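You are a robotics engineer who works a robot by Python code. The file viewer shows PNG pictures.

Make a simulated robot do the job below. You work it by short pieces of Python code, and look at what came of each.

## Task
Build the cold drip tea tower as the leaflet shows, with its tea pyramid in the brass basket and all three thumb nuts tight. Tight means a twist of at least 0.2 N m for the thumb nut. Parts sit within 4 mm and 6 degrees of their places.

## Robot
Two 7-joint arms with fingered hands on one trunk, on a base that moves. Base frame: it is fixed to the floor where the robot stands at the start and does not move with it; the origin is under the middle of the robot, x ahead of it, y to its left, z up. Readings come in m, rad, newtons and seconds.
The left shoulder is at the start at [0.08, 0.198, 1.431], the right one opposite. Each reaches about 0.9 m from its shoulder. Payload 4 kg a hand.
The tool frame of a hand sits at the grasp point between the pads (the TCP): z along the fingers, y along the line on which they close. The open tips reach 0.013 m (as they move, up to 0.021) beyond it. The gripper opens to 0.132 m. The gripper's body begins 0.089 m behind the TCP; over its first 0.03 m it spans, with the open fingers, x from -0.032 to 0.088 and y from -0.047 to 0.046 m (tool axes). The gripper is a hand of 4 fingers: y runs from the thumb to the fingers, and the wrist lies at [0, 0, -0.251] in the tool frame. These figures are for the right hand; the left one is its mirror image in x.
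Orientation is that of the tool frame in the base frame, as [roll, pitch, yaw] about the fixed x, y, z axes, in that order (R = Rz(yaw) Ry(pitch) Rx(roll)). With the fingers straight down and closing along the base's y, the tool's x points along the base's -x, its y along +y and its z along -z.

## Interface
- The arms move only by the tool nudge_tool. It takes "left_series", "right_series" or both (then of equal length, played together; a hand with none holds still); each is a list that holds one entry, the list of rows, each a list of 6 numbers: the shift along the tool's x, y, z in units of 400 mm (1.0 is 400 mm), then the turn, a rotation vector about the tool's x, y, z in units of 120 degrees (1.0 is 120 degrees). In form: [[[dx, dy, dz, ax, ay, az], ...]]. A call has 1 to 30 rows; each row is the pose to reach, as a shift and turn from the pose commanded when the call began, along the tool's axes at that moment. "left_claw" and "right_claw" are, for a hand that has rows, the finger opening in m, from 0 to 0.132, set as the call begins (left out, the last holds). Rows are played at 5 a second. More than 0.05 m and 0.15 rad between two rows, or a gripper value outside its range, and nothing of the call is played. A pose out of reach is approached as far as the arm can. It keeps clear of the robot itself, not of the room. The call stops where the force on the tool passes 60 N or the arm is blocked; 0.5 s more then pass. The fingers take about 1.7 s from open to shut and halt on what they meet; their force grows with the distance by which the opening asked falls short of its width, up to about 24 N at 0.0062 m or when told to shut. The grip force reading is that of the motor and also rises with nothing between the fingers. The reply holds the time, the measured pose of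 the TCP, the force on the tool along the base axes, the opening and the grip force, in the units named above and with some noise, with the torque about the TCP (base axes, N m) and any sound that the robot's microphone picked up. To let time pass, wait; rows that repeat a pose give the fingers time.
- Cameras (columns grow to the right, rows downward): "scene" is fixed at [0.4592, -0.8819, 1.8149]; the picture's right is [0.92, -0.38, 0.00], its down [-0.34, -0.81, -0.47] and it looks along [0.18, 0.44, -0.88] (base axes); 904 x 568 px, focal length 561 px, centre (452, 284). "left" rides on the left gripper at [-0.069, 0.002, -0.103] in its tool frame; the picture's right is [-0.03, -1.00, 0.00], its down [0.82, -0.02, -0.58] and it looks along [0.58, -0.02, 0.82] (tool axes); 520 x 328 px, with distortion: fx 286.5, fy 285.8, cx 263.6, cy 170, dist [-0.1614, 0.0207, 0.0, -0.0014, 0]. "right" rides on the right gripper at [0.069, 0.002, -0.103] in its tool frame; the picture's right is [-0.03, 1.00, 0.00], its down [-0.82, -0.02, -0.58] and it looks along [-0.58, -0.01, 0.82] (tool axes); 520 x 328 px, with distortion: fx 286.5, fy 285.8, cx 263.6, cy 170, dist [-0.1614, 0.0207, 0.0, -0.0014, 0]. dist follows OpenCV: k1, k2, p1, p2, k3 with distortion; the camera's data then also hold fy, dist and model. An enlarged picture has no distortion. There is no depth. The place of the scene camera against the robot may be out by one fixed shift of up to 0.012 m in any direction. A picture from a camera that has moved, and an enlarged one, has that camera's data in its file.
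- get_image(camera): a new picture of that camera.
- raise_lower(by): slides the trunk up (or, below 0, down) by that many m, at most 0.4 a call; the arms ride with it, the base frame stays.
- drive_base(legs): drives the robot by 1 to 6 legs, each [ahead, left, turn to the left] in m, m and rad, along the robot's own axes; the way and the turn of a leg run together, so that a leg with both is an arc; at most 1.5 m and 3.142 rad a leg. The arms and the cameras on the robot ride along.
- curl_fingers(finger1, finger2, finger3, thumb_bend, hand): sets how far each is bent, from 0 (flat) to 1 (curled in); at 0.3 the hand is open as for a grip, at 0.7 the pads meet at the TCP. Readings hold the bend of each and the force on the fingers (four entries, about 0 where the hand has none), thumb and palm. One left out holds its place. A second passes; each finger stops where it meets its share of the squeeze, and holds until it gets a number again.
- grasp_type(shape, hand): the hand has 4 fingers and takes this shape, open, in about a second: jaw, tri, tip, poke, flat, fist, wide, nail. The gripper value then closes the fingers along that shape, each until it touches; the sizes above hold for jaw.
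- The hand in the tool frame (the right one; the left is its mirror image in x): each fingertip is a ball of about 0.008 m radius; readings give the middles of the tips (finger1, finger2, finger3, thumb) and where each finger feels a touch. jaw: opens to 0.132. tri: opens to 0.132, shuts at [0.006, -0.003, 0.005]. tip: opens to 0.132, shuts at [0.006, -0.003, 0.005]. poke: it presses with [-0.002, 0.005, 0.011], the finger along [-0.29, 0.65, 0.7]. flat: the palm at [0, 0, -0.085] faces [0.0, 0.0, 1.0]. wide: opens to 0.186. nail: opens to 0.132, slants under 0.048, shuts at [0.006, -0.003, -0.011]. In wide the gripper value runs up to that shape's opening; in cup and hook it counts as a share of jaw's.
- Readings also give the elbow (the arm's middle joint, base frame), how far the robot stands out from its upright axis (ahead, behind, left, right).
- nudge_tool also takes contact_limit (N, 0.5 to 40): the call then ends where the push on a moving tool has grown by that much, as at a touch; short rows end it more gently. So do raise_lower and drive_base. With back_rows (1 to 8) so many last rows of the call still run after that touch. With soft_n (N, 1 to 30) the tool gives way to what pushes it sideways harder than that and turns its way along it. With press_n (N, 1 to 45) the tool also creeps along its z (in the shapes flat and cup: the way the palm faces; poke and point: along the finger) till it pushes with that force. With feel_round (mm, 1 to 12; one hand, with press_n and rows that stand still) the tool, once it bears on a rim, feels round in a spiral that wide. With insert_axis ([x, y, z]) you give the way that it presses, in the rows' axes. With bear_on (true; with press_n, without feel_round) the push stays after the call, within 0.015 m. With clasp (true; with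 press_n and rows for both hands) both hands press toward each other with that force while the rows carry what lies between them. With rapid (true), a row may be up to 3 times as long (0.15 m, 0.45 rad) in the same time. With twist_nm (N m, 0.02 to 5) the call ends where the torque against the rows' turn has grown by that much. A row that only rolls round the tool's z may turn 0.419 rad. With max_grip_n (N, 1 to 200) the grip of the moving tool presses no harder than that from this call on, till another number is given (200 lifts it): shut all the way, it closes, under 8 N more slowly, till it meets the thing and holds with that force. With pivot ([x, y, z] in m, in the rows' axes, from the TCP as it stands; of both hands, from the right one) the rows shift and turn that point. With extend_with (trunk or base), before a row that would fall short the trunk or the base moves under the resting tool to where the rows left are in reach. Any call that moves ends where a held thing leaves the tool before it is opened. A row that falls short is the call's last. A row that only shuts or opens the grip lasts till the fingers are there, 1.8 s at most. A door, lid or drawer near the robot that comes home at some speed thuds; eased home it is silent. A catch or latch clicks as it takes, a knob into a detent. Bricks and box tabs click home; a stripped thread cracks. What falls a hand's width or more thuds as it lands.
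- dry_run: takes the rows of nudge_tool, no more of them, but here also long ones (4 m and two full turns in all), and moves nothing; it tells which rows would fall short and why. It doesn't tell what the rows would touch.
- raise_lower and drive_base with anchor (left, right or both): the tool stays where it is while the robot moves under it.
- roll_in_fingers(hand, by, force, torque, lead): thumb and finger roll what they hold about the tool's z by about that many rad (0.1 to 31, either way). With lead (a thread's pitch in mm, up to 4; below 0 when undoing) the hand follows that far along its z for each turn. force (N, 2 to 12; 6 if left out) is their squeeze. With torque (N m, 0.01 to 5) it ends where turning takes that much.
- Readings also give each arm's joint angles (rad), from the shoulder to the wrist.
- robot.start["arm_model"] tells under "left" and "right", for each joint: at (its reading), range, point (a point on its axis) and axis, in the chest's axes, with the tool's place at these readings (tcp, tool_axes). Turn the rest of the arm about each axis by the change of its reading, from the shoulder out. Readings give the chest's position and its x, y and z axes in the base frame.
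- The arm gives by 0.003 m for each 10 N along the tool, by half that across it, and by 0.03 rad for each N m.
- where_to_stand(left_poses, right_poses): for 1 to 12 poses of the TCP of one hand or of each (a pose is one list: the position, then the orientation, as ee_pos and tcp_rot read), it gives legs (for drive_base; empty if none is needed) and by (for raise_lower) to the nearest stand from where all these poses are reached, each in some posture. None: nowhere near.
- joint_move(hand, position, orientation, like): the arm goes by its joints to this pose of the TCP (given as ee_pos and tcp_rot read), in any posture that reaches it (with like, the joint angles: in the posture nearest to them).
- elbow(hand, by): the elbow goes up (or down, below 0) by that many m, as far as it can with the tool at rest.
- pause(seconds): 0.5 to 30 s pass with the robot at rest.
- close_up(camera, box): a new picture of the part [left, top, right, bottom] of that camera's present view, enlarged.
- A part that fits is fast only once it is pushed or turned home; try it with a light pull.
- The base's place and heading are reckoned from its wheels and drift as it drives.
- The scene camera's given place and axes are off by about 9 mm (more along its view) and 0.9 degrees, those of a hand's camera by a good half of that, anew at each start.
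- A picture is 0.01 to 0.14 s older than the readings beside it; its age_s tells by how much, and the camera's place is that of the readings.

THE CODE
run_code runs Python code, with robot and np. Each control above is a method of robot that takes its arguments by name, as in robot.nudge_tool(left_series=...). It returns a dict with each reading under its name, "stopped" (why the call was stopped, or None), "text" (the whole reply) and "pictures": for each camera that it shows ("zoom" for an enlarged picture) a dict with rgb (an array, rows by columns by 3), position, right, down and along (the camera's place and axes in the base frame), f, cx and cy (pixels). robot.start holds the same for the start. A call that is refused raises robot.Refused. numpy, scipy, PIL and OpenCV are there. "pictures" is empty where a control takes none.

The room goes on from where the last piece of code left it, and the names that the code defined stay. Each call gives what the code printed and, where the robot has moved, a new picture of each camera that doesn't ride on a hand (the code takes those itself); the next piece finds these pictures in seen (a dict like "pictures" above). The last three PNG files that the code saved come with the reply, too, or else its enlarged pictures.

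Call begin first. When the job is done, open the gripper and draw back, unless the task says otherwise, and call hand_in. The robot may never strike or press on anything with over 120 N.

Request:
begin()

```text
The code runs in /workdir/runs/start0.
time_s: 0.0
left_ee_pos: [0.5258, -0.0261, 0.9913]
left_tcp_rot: [3.14, -0.001, 3.141]
left_ft_force: [0.1, 0.3, 0.7]
left_ft_torque: [0.01, 0.0, -0.01]
left_grip_width: 0.1322
left_finger_force: 0.1
left_shape: jaw
left_bend: [0.3, 0.3, 0.3, 0.3]
left_finger forces: [0.0, 0.0, 0.0, 0.0, 0.1, 0.0]
left_fingertips: [[-0.0184, 0.0742, 0.005], [0.0177, 0.0741, 0.0051], [0.0179, -0.0742, 0.0051], [-0.0179, -0.0736, 0.005]]
left_joint angles: [-0.464, 0.642, -0.223, 1.557, 2.077, 2.599, -2.169]
left_elbow: [0.2594, 0.109, 1.1561]
right_ee_pos: [0.3422, -0.405, 1.0188]
right_tcp_rot: [3.141, -0.002, 3.141]
right_ft_force: [0.0, 0.4, -0.7]
right_ft_torque: [0.02, -0.02, -0.01]
right_grip_width: 0.1319
right_finger_force: 0.1
right_shape: jaw
right_bend: [0.3, 0.3, 0.3, 0.3]
right_finger forces: [0.0, 0.0, 0.1, 0.1, 0.0, 0.0]
right_fingertips: [[0.0182, 0.0741, 0.0054], [-0.0181, 0.0738, 0.0053], [-0.0185, -0.0745, 0.0061], [0.0187, -0.0736, 0.0058]]
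right_joint angles: [0.668, -0.714, 1.473, 1.143, 2.197, 2.447, -0.042]
right_elbow: [0.1054, -0.2175, 1.2069]
trunk travel left (down, up): [-0.84, 0.0]
robot x, y, heading: [-0.0016, 0.0018, 0.003]
stands out: [0.621, 0.275, 0.287, 0.487]
chest position: [0.0032, -0.0013, 1.4305]
chest axes: [[1.0, 0.0, -0.0019], [0.0, 1.0, 0.001], [0.0019, -0.001, 1.0]]
at 0 s; pictures: scene
```

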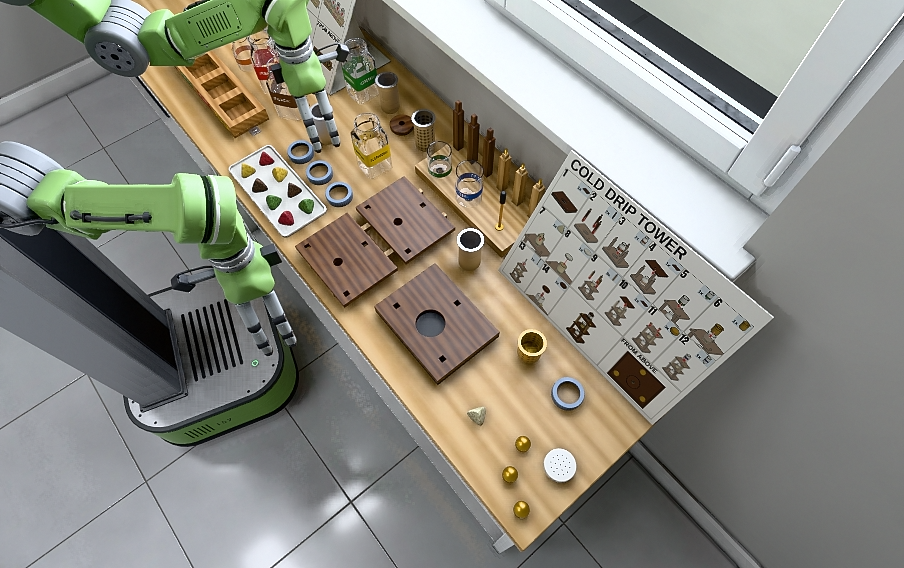

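```python
import numpy as np, cv2
from PIL import Image
print(robot.start.keys())
print(robot.start['arm_model'])
def save(p,name):
    Image.fromarray(p['rgb']).save(name)
r=robot.close_up(camera='scene',box=[490,140,790,430])
p=r['pictures']['zoom']; print({k:v for k,v in p.items() if k!='rgb'}, p['rgb'].shape)
save(p,'a.png')
r=robot.close_up(camera='scene',box=[400,80,560,280]); save(r['pictures']['zoom'],'b.png')
r=robot.close_up(camera='scene',box=[220,0,440,200]); save(r['pictures']['zoom'],'c.png')
```

```text
dict_keys(['stopped', 'text', 'time_s', 'left_ee_pos', 'left_tcp_rot', 'left_ft_force', 'left_ft_torque', 'left_grip_width', 'left_finger_force', 'left_shape', 'left_bend', 'left_finger forces', 'left_fingertips', 'left_joint angles', 'left_elbow', 'right_ee_pos', 'right_tcp_rot', 'right_ft_force', 'right_ft_torque', 'right_grip_width', 'right_finger_force', 'right_shape', 'right_bend', 'right_finger forces', 'right_fingertips', 'right_joint angles', 'right_elbow', 'trunk travel left (down, up)', 'robot x, y, heading', 'stands out', 'chest position', 'chest axes', 'pictures', 'arm_model'])
{'left': {'at': [-0.46496, 0.64228, -0.22375, 1.55614, 2.07747, 2.59932, -2.16944], 'range': [[-1.8675, 1.8675], [-1.15192, 2.16421], [-0.45379, 1.65806], [0.03491, 2.56563], [-2.86234, 2.86234], [-2.86234, 2.86234], [-3.00197, 3.00197]], 'point': [[0.077, 0.1991, 0.1001], [0.0772, 0.199, 0.0001], [0.1674, 0.1538, -0.1342], [0.2581, 0.1083, -0.2727], [0.351, 0.0616, -0.2673], [0.5214, -0.0238, -0.1853], [0.5216, -0.0239, -0.2553]], 'axis': [[-0.0019, 0.001, 1.0], [-0.4484, -0.8938, 0.0001], [-0.4484, -0.8938, 0.0001], [-0.4484, -0.8938, 0.0001], [-0.8211, 0.4119, -0.395], [-0.4895, 0.7158, 0.4979], [-0.003, 0.0011, 1.0]], 'slides': [False, False, False, False, False, False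, False], 'tcp': [0.5221, -0.0241, -0.4367], 'tool_axes': [[-1.0, -0.0001, -0.003], [-0.0001, 1.0, -0.0011], [0.003, -0.0011, -1.0]]}, 'right': {'at': [0.66864, -0.71349, 1.47288, 1.14406, 2.19807, 2.44643, -0.04171], 'range': [[-1.8675, 1.8675], [-1.15192, 2.16421], [-0.45379, 1.65806], [0.03491, 2.56563], [-2.86234, 2.86234], [-2.86234, 2.86234], [-3.00197, 3.00197]], 'point': [[0.077, -0.1959, 0.1005], [0.0772, -0.196, 0.0005], [-0.0088, -0.128, -0.1267], [0.1026, -0.216, -0.2234], [0.1843, -0.2805, -0.2254], [0.338, -0.402, -0.1572], [0.3382, -0.4021, -0.2272]], 'axis': [[0.0019, -0.001, -1.0], [-0.62, -0.7846, -0.0004], [-0.62, -0.7846, -0.0004], [-0.62, -0.7846, -0.0004], [0.741, -0.5856, 0.3286], [0.8666, -0.0367, -0.4976], [0.0029, -0.0013, -1.0]], 'slides': [False, False, False, False, False, False, False], 'tcp': [0.3388, -0.4024, -0.4085], 'tool_axes': [[-1.0, 0.0, -0.0029], [0.0, 1.0, -0.0013], [0.0029, -0.0013, -1.0]]}}
{'position': array([ 0.4592, -0.8819,  1.8149]), 'right': array([ 0.9241, -0.3822,  0.    ]), 'down': array([-0.3368, -0.8143, -0.4727]), 'along': array([ 0.1807,  0.4368, -0.8812]), 'f': 1099.4, 'cx': 83.8, 'cy': 282.0, 'age_s': 0.032} (568, 904, 3)
at 0 s; pictures: a.png, b.png, c.png
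```

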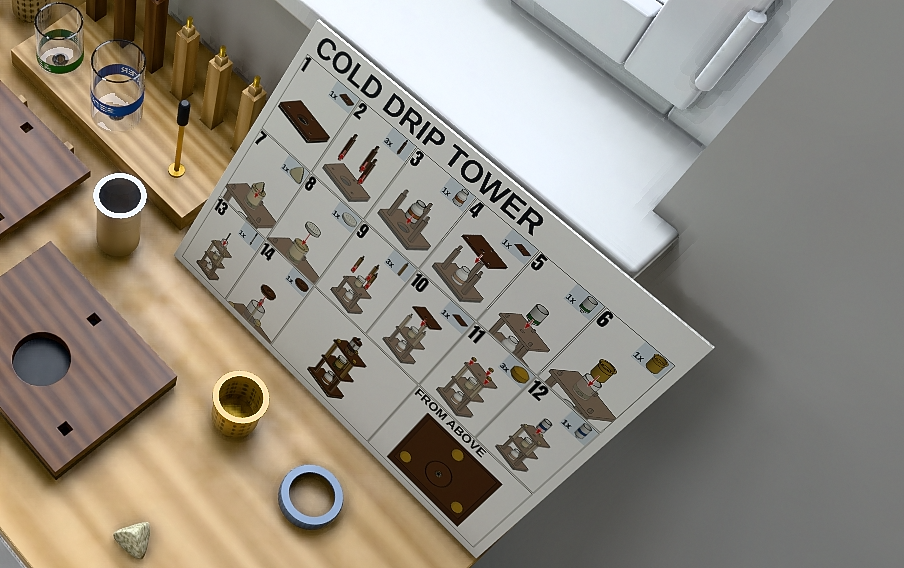

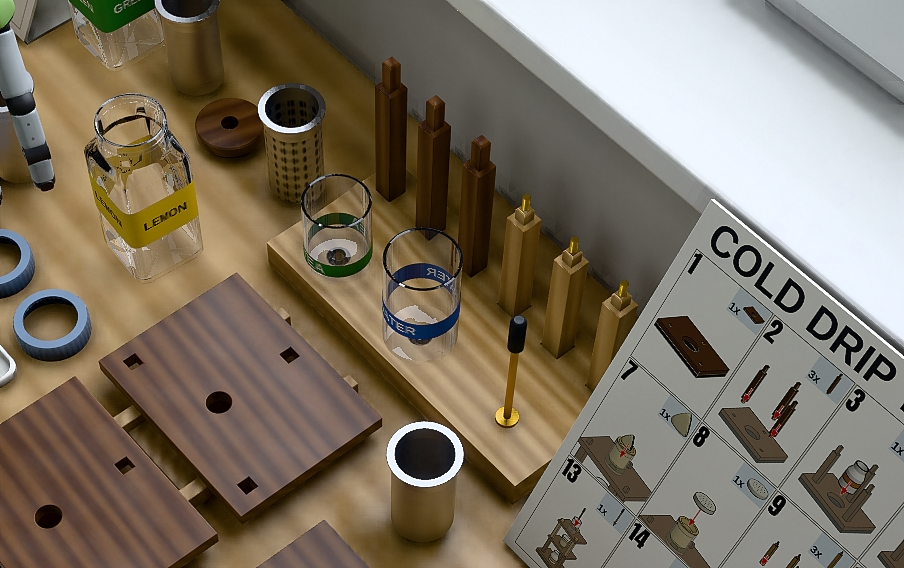

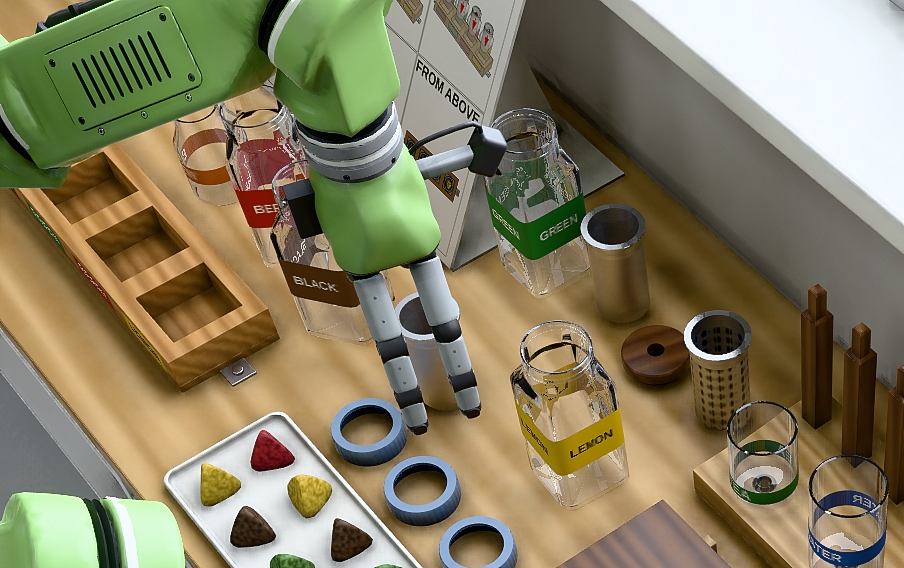

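```python
def zoom(cam,box):
    return robot.close_up(camera=cam,box=[int(b) for b in box])['pictures']['zoom']
def ray(p,u,v):
    d=np.array(p['right'])*(u-p['cx'])/p['f']+np.array(p['down'])*(v-p['cy'])/p.get('fy',p['f'])+np.array(p['along'])
    return d/np.linalg.norm(d)
# mosaic at 6x
S=6
x0,y0=490,140
W,H=150,94
mos=np.zeros((300*S,300*S,3),np.uint8)
for j in range(0,300,90):
  for i in range(0,300,146):
    bx=[x0+i,y0+j,x0+i+W,y0+j+H]
    p=zoom('scene',bx)
    s=p['f']/561
    # scene px u -> zoom px: (u-452)*s+cx
    M=np.array([[s/S,0,(x0-452)*s+p['cx']],[0,s/S,(y0-284)*s+p['cy']]])
    w=cv2.warpAffine(p['rgb'],M,(300*S,300*S),flags=cv2.WARP_INVERSE_MAP|cv2.INTER_CUBIC)
    m=cv2.warpAffine(np.ones(p['rgb'].shape[:2],np.uint8),M,(300*S,300*S),flags=cv2.WARP_INVERSE_MAP|cv2.INTER_NEAREST)
    m=cv2.erode(m,np.ones((5,5),np.uint8))
    mos[m>0]=w[m>0]
src=np.float32([[571,150],[773,317],[653,424],[499,271]])
src=(src-[x0,y0])*S
dst=np.float32([[0,0],[2100,0],[2100,1400],[0,1400]])
Hh=cv2.getPerspectiveTransform(np.float32(src),dst)
leaf=cv2.warpPerspective(mos,Hh,(2100,1400),flags=cv2.INTER_CUBIC)
Image.fromarray(leaf).save('leaf.png')
Image.fromarray(leaf[100:1400,:1080]).save('a.png')
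Image.fromarray(leaf[100:1400,1020:]).save('b.png')
```

```text
Traceback (most recent call last):
  File "code2", line 15, in <module>
    p=zoom('scene',bx)
  File "code2", line 3, in zoom
    return robot.close_up(camera=cam,box=[int(b) for b in box])['pictures']['zoom']
           ~~~~~~~~~~~~~~^^^^^^^^^^^^^^^^^^^^^^^^^^^^^^^^^^^^^^
Refused: 932 is not a number from 0 to 904
at 0 s; pictures: 005_zoom.png, 006_zoom.png
```

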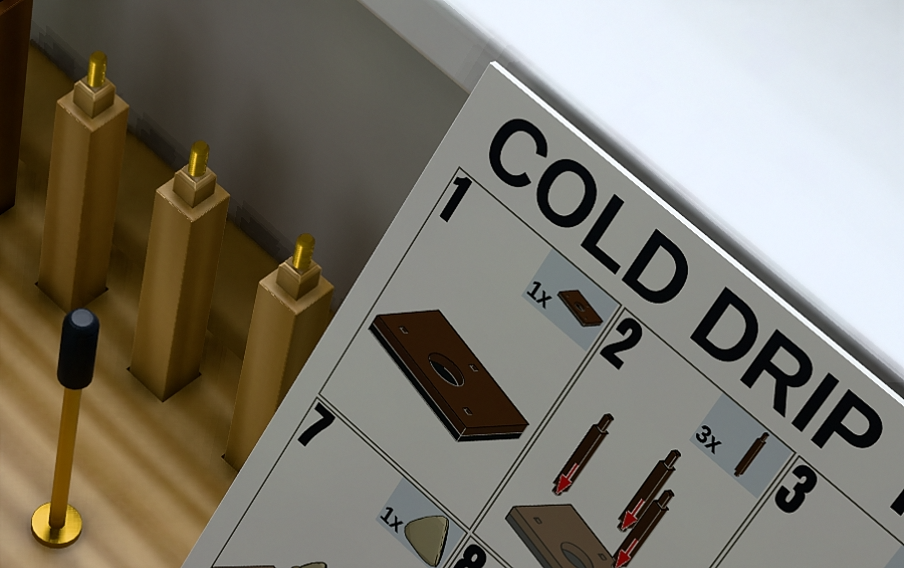

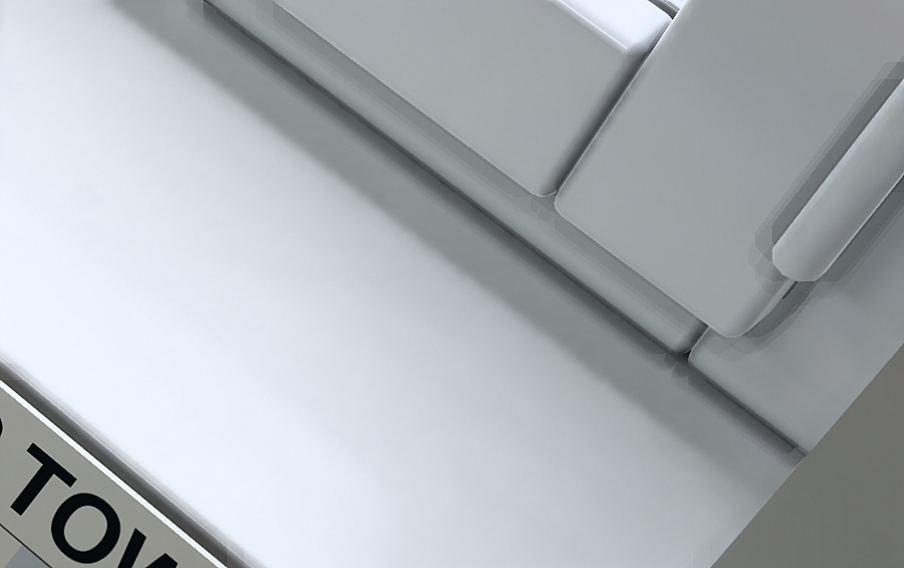

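```python
def mosaic(x0,y0,w,h,S=6):
    W,H=150,94
    mos=np.zeros((h*S,w*S,3),np.uint8)
    for j in range(0,h-2,90):
      for i in range(0,w-2,146):
        bx0=min(x0+i,904-W); by0=min(y0+j,568-H)
        p=zoom('scene',[bx0,by0,bx0+W,by0+H])
        s=p['f']/561
        M=np.array([[s/S,0,(x0-452)*s+p['cx']],[0,s/S,(y0-284)*s+p['cy']]])
        ww=cv2.warpAffine(p['rgb'],M,(w*S,h*S),flags=cv2.WARP_INVERSE_MAP|cv2.INTER_CUBIC)
        m=cv2.warpAffine(np.ones(p['rgb'].shape[:2],np.uint8),M,(w*S,h*S),flags=cv2.WARP_INVERSE_MAP|cv2.INTER_NEAREST)
        m=cv2.erode(m,np.ones((5,5),np.uint8))
        mos[m>0]=ww[m>0]
    return mos
mos=mosaic(490,140,292,290)
src=np.float32([[571,150],[773,317],[653,424],[499,271]])
src=(src-[490,140])*6
dst=np.float32([[0,0],[2100,0],[2100,1400],[0,1400]])
Hh=cv2.getPerspectiveTransform(np.float32(src),dst)
leaf=cv2.warpPerspective(mos,Hh,(2100,1400),flags=cv2.INTER_CUBIC)
Image.fromarray(leaf[100:1400,:1080]).save('a.png')
Image.fromarray(leaf[100:1400,1020:]).save('b.png')
```

```text
at 0 s; pictures: a.png, b.png
```

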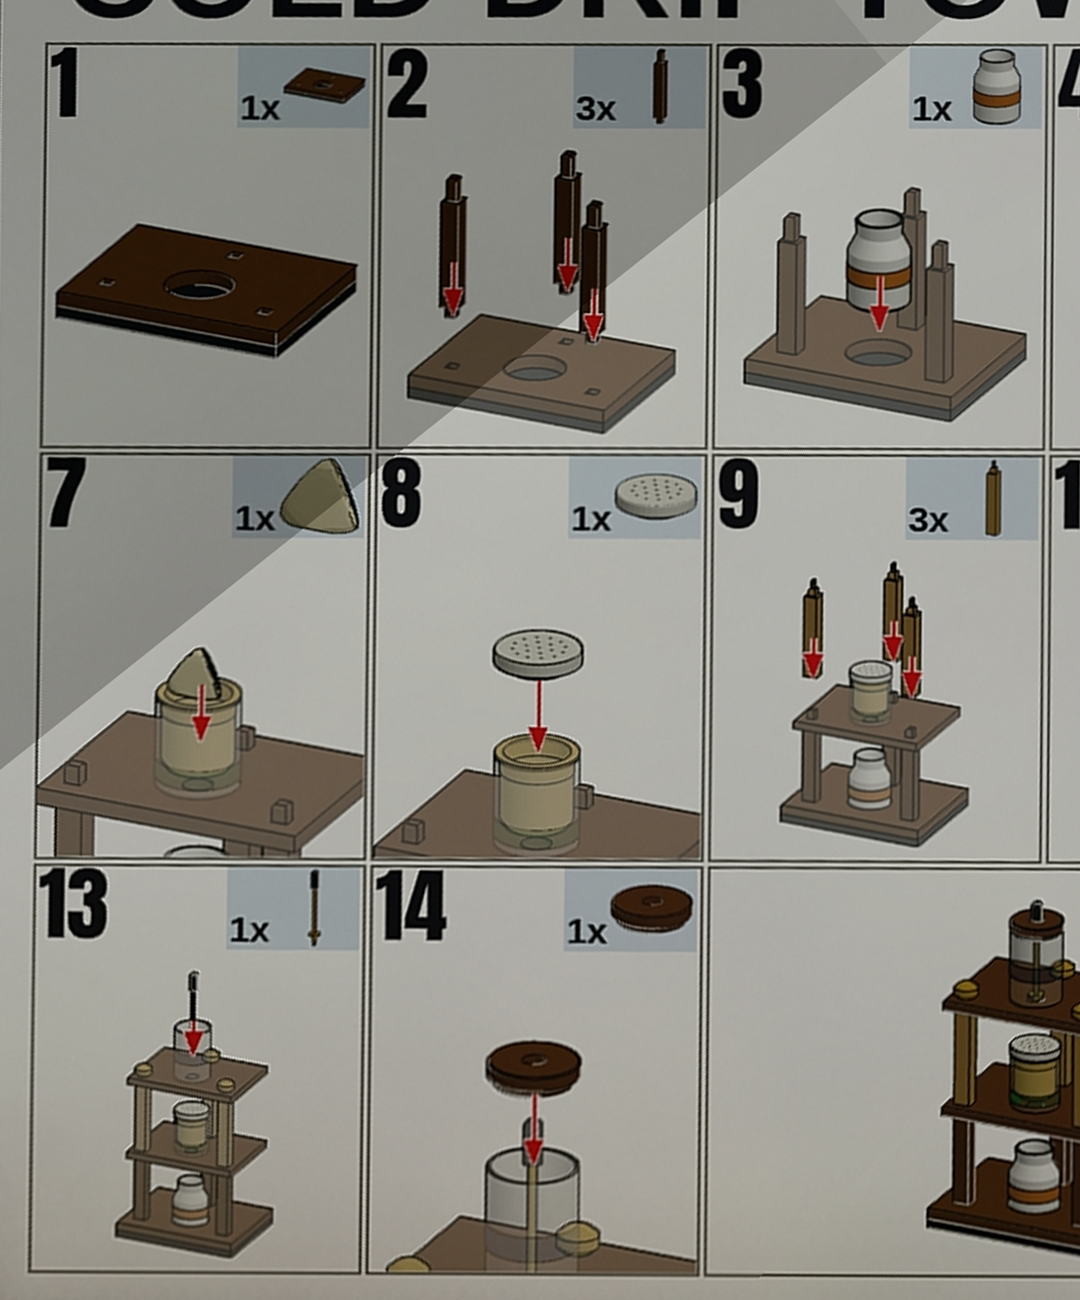

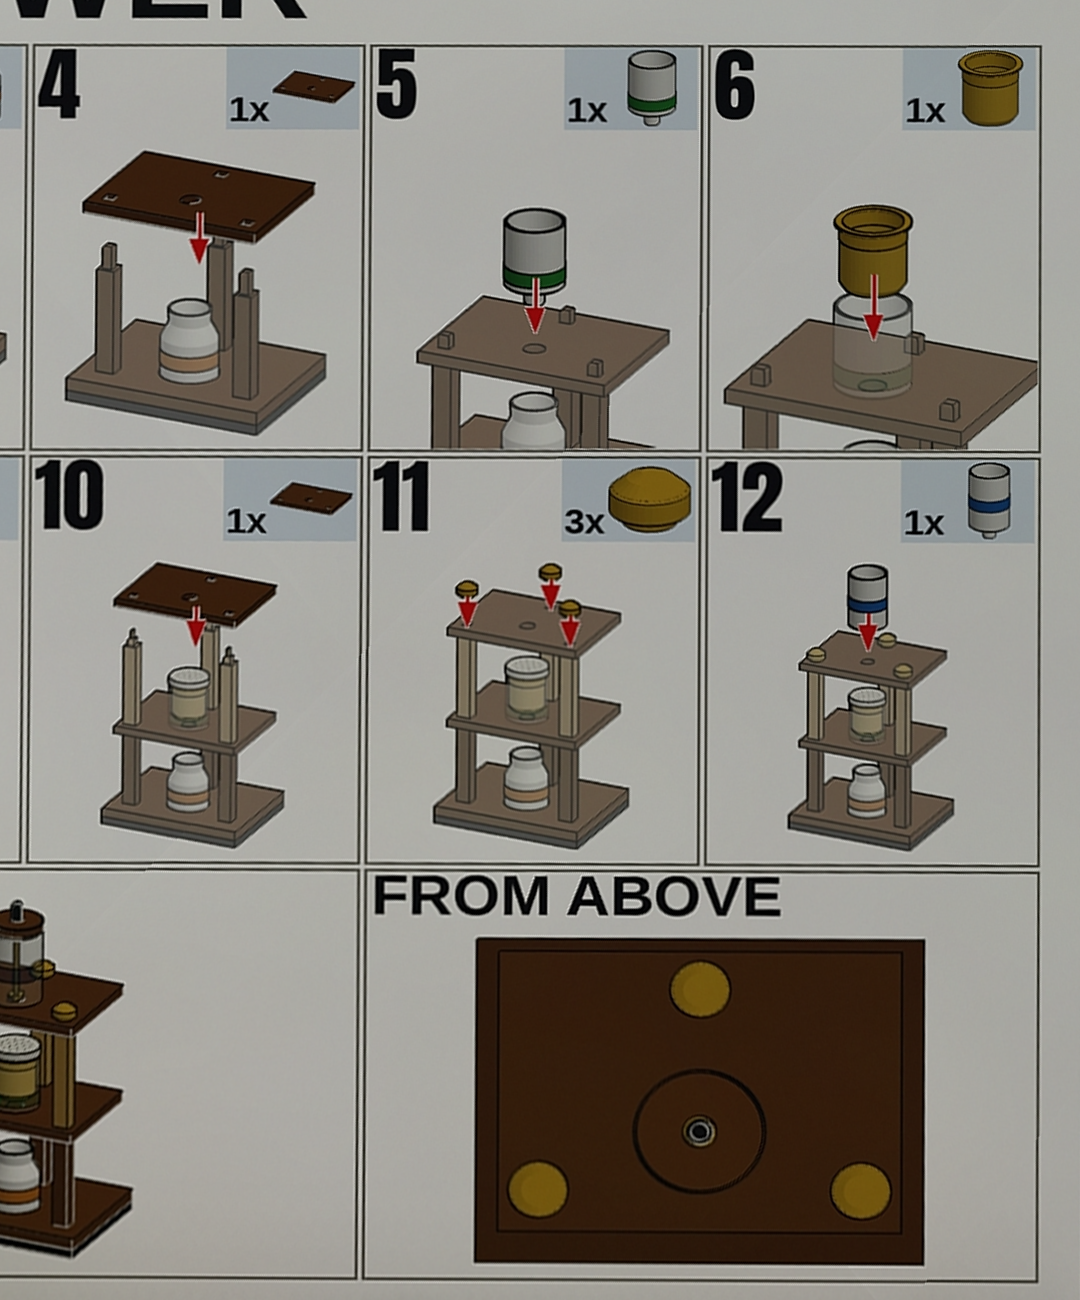

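```python
m1=mosaic(280,160,230,230,S=6); Image.fromarray(m1).save('a.png')
m2=mosaic(450,310,160,230,S=6); Image.fromarray(m2).save('b.png')
m3=mosaic(380,80,190,190,S=6); Image.fromarray(m3).save('c.png')
```

```text
at 0 s; pictures: a.png, b.png, c.png
```

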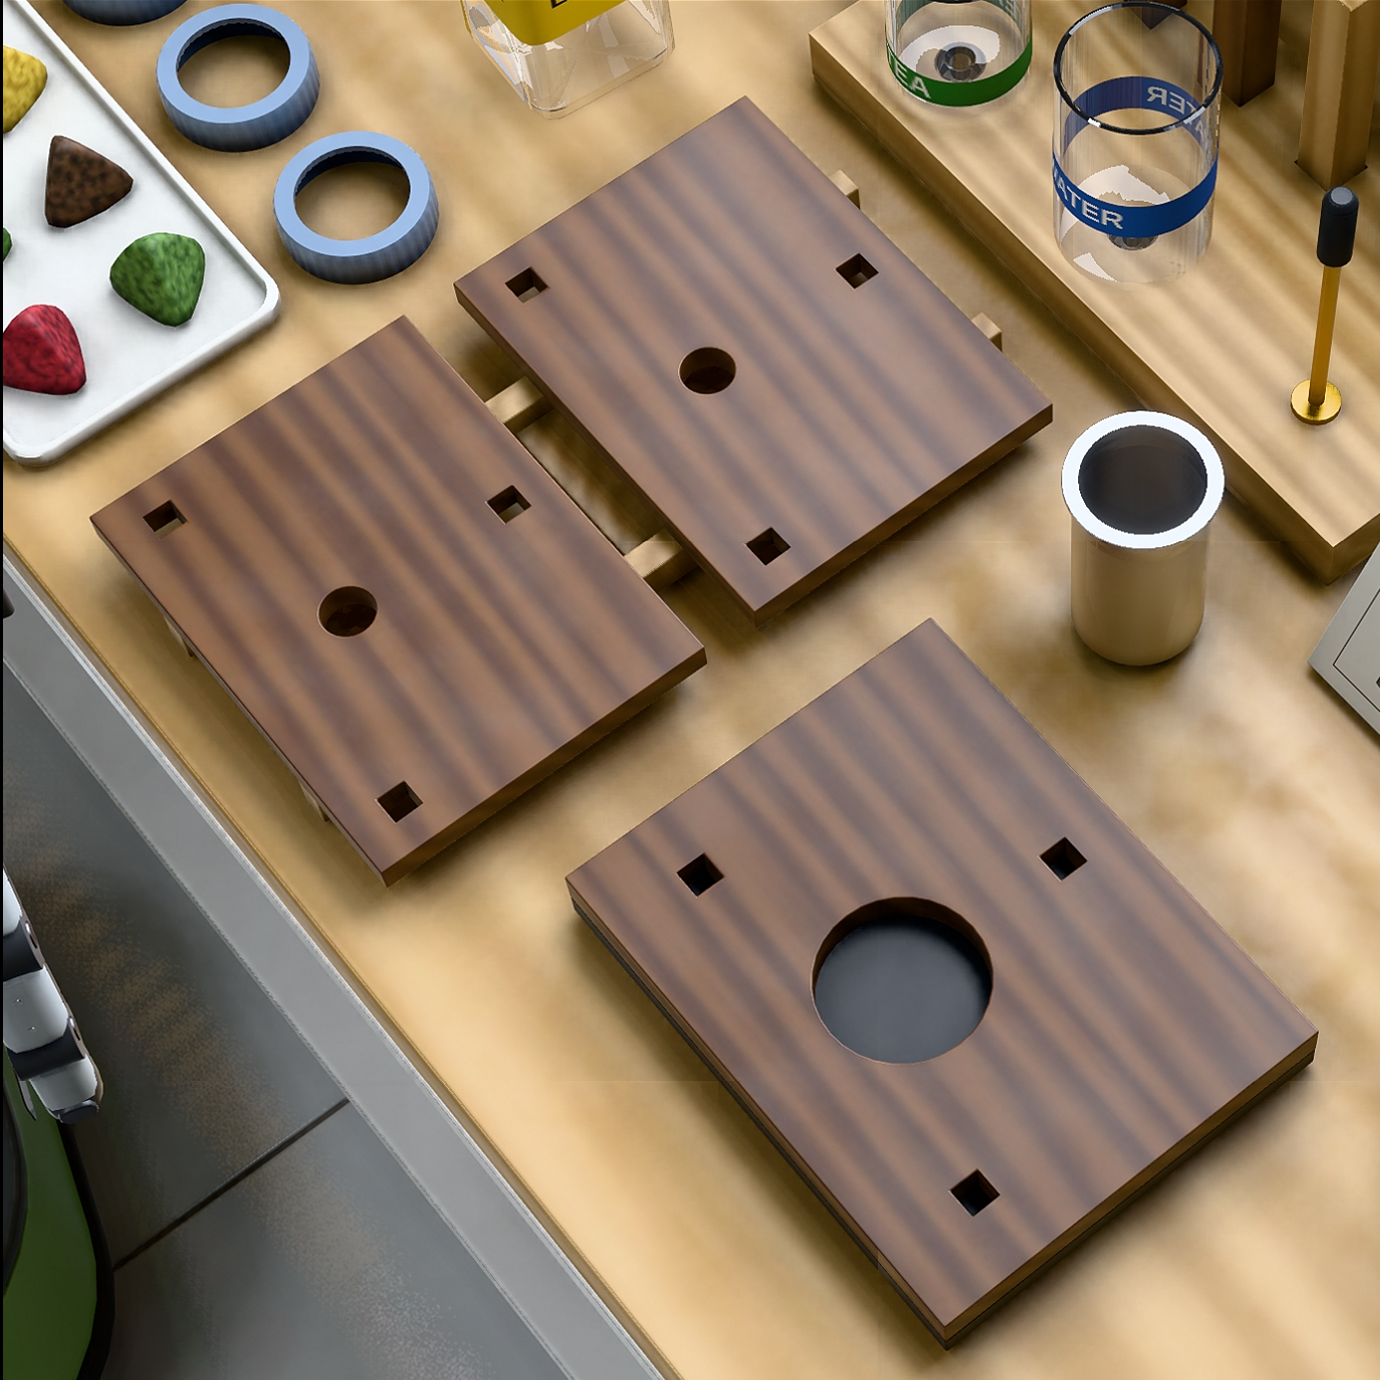

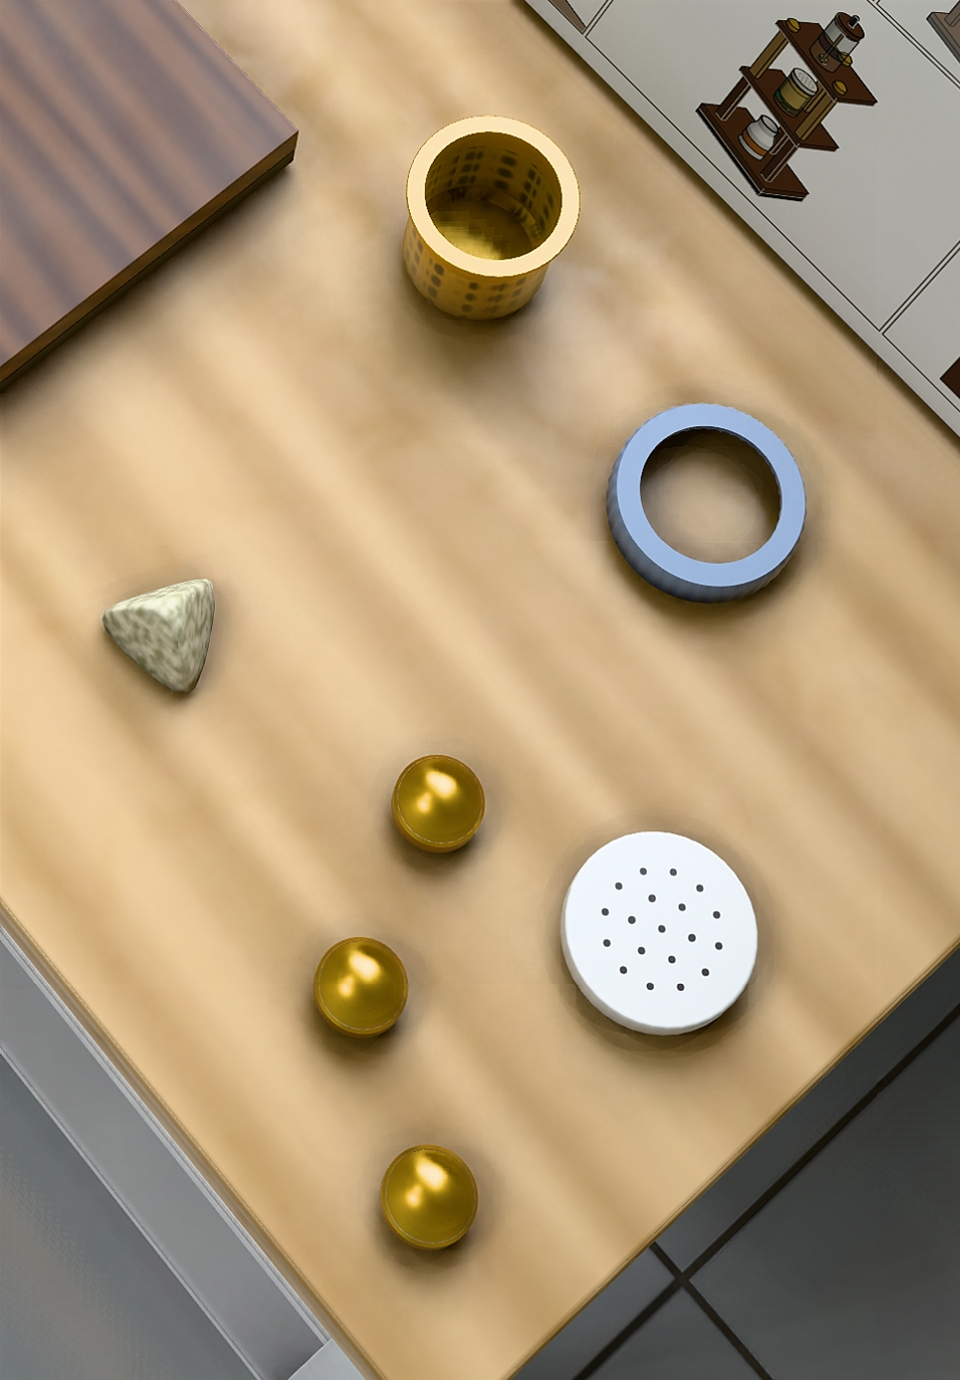

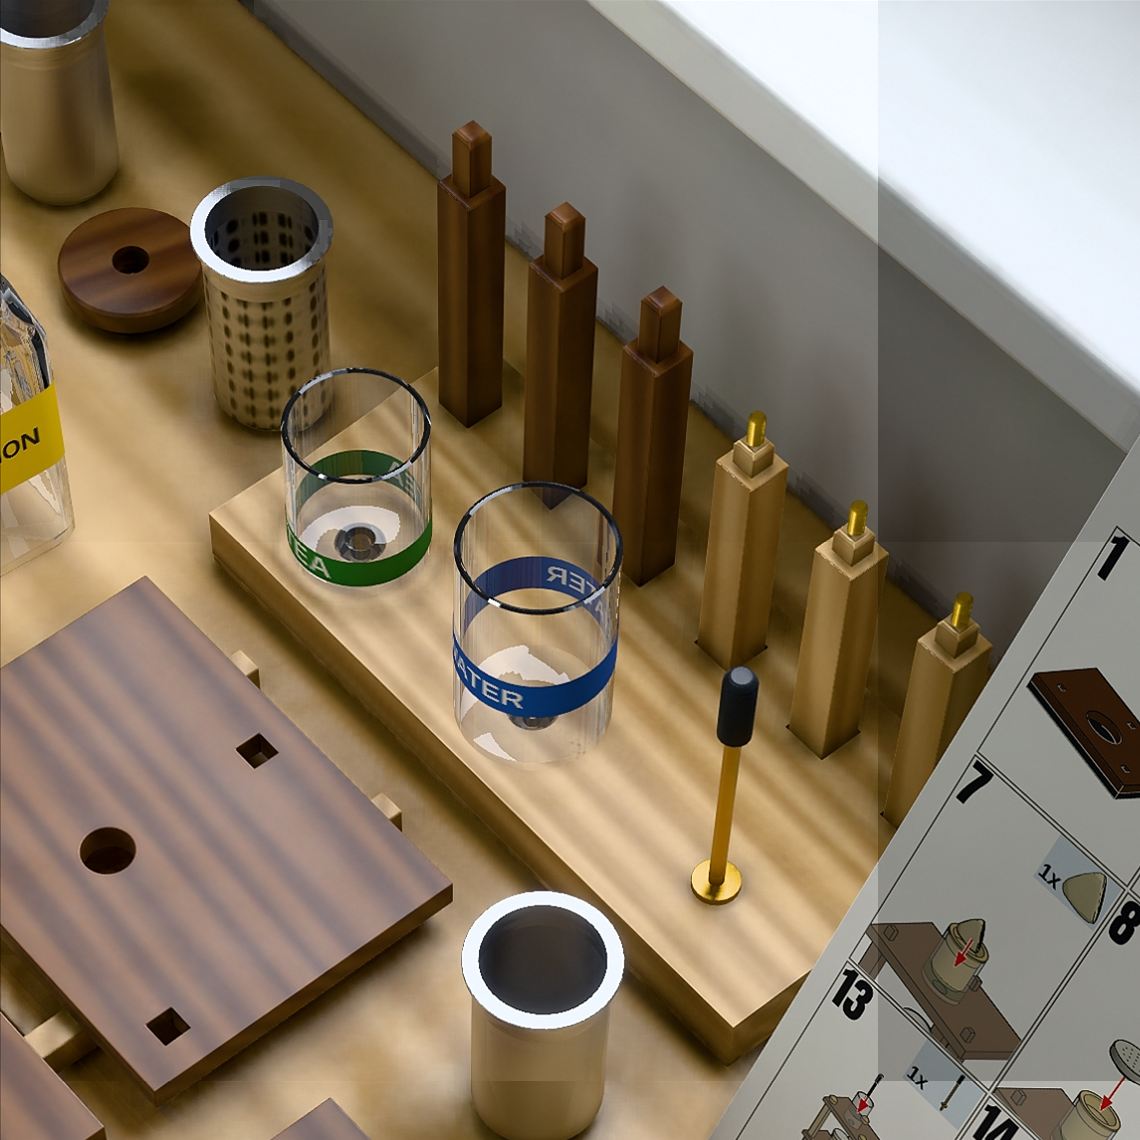

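```python
for c in ['left','right']:
    r=robot.get_image(camera=c); p=r['pictures'][c]
    print({k:v for k,v in p.items() if k!='rgb'})
    Image.fromarray(cv2.resize(p['rgb'],None,fx=2,fy=2,interpolation=cv2.INTER_CUBIC)).save(c+'.png')
```

```text
{'position': array([ 0.5967, -0.024 ,  1.095 ]), 'right': array([ 0.0248, -0.9997, -0.0016]), 'down': array([-0.8147, -0.0211,  0.5794]), 'along': array([-0.5792, -0.013 , -0.815 ]), 'f': 286.5, 'cx': 263.6, 'cy': 170.0, 'fy': 285.8, 'dist': array([-0.1614,  0.0207,  0.    , -0.0014,  0.    ]), 'model': 'radial', 'age_s': 0.024}
{'position': array([ 0.2744, -0.4031,  1.1237]), 'right': array([2.520e-02, 9.997e-01, 1.000e-04]), 'down': array([ 0.8168, -0.0206,  0.5766]), 'along': array([ 0.5764, -0.0145, -0.8171]), 'f': 286.5, 'cx': 263.6, 'cy': 170.0, 'fy': 285.8, 'dist': array([-0.1614,  0.0207,  0.    , -0.0014,  0.    ]), 'model': 'radial', 'age_s': 0.04}
at 0 s; pictures: left.png, right.png
```

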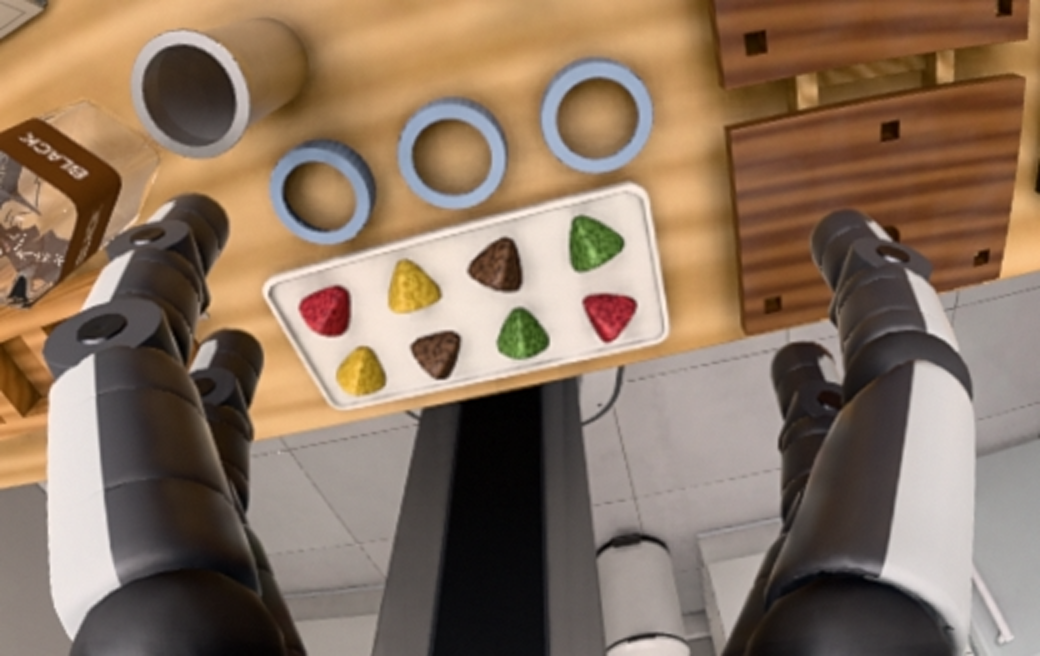

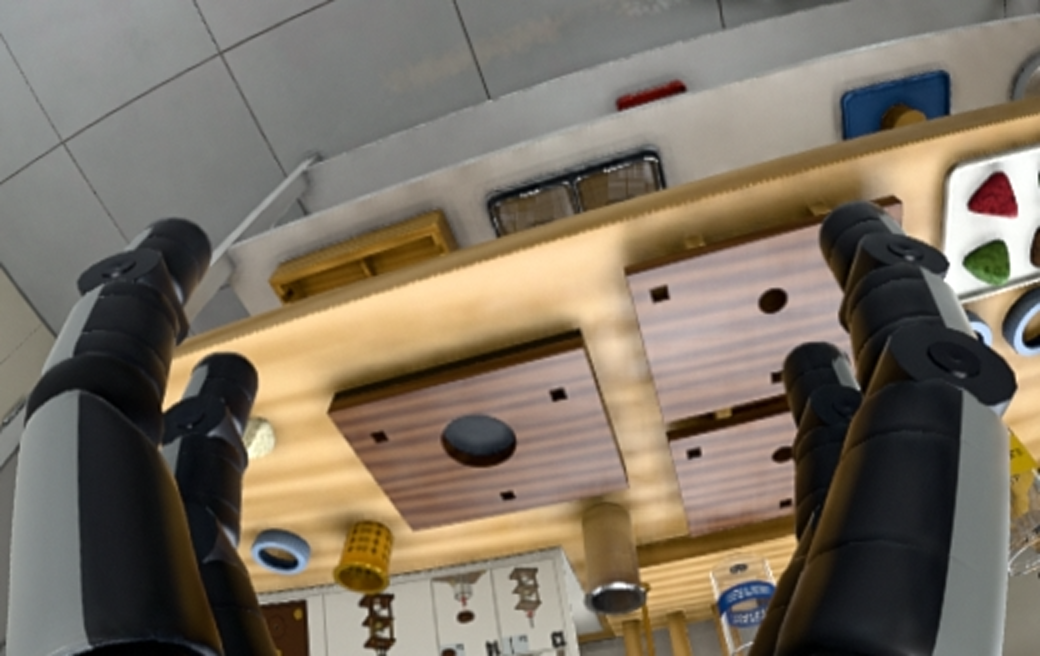

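```python
from scipy.spatial.transform import Rotation as Rot
from scipy.optimize import least_squares
np.set_printoptions(precision=4,suppress=True,linewidth=160)
def ray(p,u,v):
    x=(u-p['cx'])/p['f']; y=(v-p['cy'])/p.get('fy',p['f'])
    if p.get('dist') is not None:
        K=np.array([[p['f'],0,p['cx']],[0,p.get('fy',p['f']),p['cy']],[0,0,1.]])
        q=cv2.undistortPointsIter(np.array([[[u,v]]],float),K,np.array(p['dist'],float),None,None,(cv2.TERM_CRITERIA_COUNT|cv2.TERM_CRITERIA_EPS,50,1e-9))[0,0]
        x,y=q
    d=np.array(p['right'])*x+np.array(p['down'])*y+np.array(p['along'])
    return d/np.linalg.norm(d)
def proj(p,P):
    P=np.atleast_2d(np.array(P,float))-p['position']
    z=P@p['along']; x=P@p['right']/z; y=P@p['down']/z
    if p.get('dist') is not None:
        k1,k2,p1,p2,k3=p['dist']; r2=x*x+y*y; k=1+k1*r2+k2*r2*r2+k3*r2**3
        x,y=x*k+2*p1*x*y+p2*(r2+2*x*x), y*k+p1*(r2+2*y*y)+2*p2*x*y
    return np.stack([x*p['f']+p['cx'],y*p.get('fy',p['f'])+p['cy']],1).squeeze()
def onz(p,u,v,z):
    d=ray(p,u,v); return p['position']+d*(z-p['position'][2])/d[2]
def tri(obs):
    A=np.zeros((3,3));b=np.zeros(3)
    for p,u,v in obs:
        d=ray(p,u,v); M=np.eye(3)-np.outer(d,d); A+=M; b+=M@p['position']
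    X=np.linalg.solve(A,b)
    return X,[float(np.round(np.linalg.norm(np.cross(X-p['position'],ray(p,u,v)))*1000,1)) for p,u,v in obs]
def img(c): return robot.get_image(camera=c)['pictures'][c]
SC=img('scene'); L0=img('left'); R0=img('right')
def m(x0,y0,u,v): return (x0+u/6,y0+v/6)
print(tri([(SC,*m(280,160,700,874)),(R0,559/2,394/2)]))
print(tri([(SC,*m(280,160,975,1192)),(R0,379/2,437/2)]))
print(tri([(SC,*m(280,160,1063,858)),(R0,508/2,495/2)]))
print(tri([(SC,*m(280,160,400,802)),(R0,659/2,293/2),(L0,982/2,257/2)]))
print(tri([(SC,*m(280,160,165,517)),(L0,772/2,303/2)]))
print(tri([(SC,*m(280,160,508,503)),(L0,890/2,130/2)]))
print(tri([(SC,*m(280,160,527,285)),(L0,756/2,42/2)]))
```

```text
(array([ 0.5447, -0.3868,  0.8093]), [0.2, 0.2])
(array([ 0.5868, -0.5256,  0.8088]), [0.8, 0.8])
(array([ 0.658 , -0.428 ,  0.8086]), [1.2, 1.2])
(array([ 0.4623, -0.32  ,  0.8032]), [1.5, 3.0, 2.0])
(array([ 0.4192, -0.1791,  0.8021]), [1.3, 1.3])
(array([ 0.5326, -0.2202,  0.8035]), [0.6, 0.6])
(array([ 0.5687, -0.1341,  0.8053]), [0.7, 0.7])
at 0 s; pictures: none, as the robot has not moved
```

```python
def Rm(rpy): return Rot.from_euler('xyz',rpy).as_matrix()
def rpy(R): return Rot.from_matrix(R).as_euler('xyz')
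def Rz(a): return Rot.from_euler('z',a).as_matrix()
ST={'last':robot.start}
CMD={h:(np.array(robot.start[h+'_ee_pos']),Rm(robot.start[h+'_tcp_rot'])) for h in ['left','right']}
def pose(h,r=None):
    r=r or ST['last']; return np.array(r[h+'_ee_pos']),Rm(r[h+'_tcp_rot'])
r=robot.nudge_tool(left_series=[[[0,0,-0.1*i,0,0,0] for i in range(1,3)]])
print(r['text']); print(r['pictures'].keys())
```

```text
time_s: 2.4
left_ee_pos: [0.5227, -0.0238, 1.0735]
left_tcp_rot: [3.14, -0.001, 3.141]
left_ft_force: [0.5, -0.7, -0.4]
left_ft_torque: [-0.02, 0.03, 0.0]
left_grip_width: 0.1322
left_finger_force: 0.0
left_shape: jaw
left_bend: [0.3, 0.3, 0.3, 0.3]
left_finger forces: [0.0, 0.0, 0.0, 0.0, 0.0, 0.1]
left_fingertips: [[-0.0184, 0.0742, 0.005], [0.0177, 0.0741, 0.0051], [0.0179, -0.0742, 0.0051], [-0.0179, -0.0736, 0.005]]
left_joint angles: [-0.464, 0.281, 0.726, 1.058, 1.826, 2.882, -2.424]
left_elbow: [0.2655, 0.1025, 1.2112]
right_ee_pos: [0.3418, -0.405, 1.019]
right_tcp_rot: [3.139, -0.002, 3.141]
right_ft_force: [0.4, -0.1, 0.5]
right_ft_torque: [0.0, 0.02, -0.02]
right_grip_width: 0.1319
right_finger_force: 0.1
right_shape: jaw
right_bend: [0.3, 0.3, 0.3, 0.3]
right_finger forces: [0.1, 0.0, 0.1, 0.0, 0.1, 0.0]
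right_fingertips: [[0.0182, 0.0741, 0.0054], [-0.0181, 0.0738, 0.0053], [-0.0185, -0.0745, 0.0061], [0.0187, -0.0736, 0.0058]]
right_joint angles: [0.67, -0.71, 1.464, 1.145, 2.203, 2.44, -0.038]
right_elbow: [0.1047, -0.2169, 1.2112]
left joints allow a turn about the tool's z of: [1.047, -5.411]
trunk travel left (down, up): [-0.84, 0.0]
robot x, y, heading: [-0.0016, 0.0018, 0.003]
stands out: [0.618, 0.275, 0.287, 0.487]
chest position: [0.002, -0.0014, 1.433]
chest axes: [[1.0, 0.0, -0.0017], [0.0, 1.0, 0.0009], [0.0017, -0.0009, 1.0]]
dict_keys([])
at 2 s; pictures: scene
```

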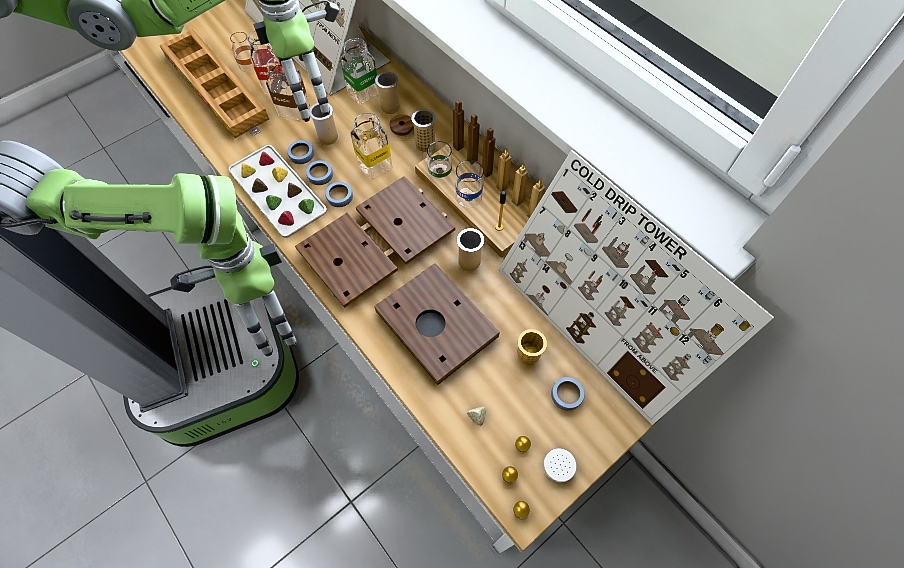

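```python
TH=np.radians(16.9)
RT=Rz(TH)  # table axes -> base
def ortho(p,z,ur,vr,res,R=RT,grid=0.05):
    # picture: up = table +x, left = table +y
    xs=np.arange(ur[1],ur[0],-res); ys=np.arange(vr[1],vr[0],-res)
    X,Y=np.meshgrid(xs,ys,indexing='ij')
    P=np.stack([X.ravel(),Y.ravel(),np.full(X.size,z)],1)@R.T
    uv=proj(p,P).reshape(X.shape+(2,)).astype(np.float32)
    o=cv2.remap(p['rgb'],uv[...,0],uv[...,1],cv2.INTER_CUBIC)
    if grid:
        for x in np.arange(np.ceil(ur[0]/grid)*grid,ur[1],grid):
            yy=int((ur[1]-x)/res); cv2.line(o,(0,yy),(12,yy),(255,0,0),1); cv2.putText(o,'%.2f'%x,(14,yy+4),0,0.4,(255,0,0),1)
        for y in np.arange(np.ceil(vr[0]/grid)*grid,vr[1],grid):
            xx=int((vr[1]-y)/res); cv2.line(o,(xx,0),(xx,12),(255,0,0),1); cv2.putText(o,'%.2f'%y,(xx-18,24),0,0.35,(255,0,0),1)
    return o
SC=seen['scene']
Image.fromarray(ortho(SC,0.785,(0.25,0.95),(-1.1,0.6),0.001)).save('a.png')
Image.fromarray(mosaic(200,0,200,140)).save('b.png')
```

```text
at 2 s; pictures: a.png, b.png
```

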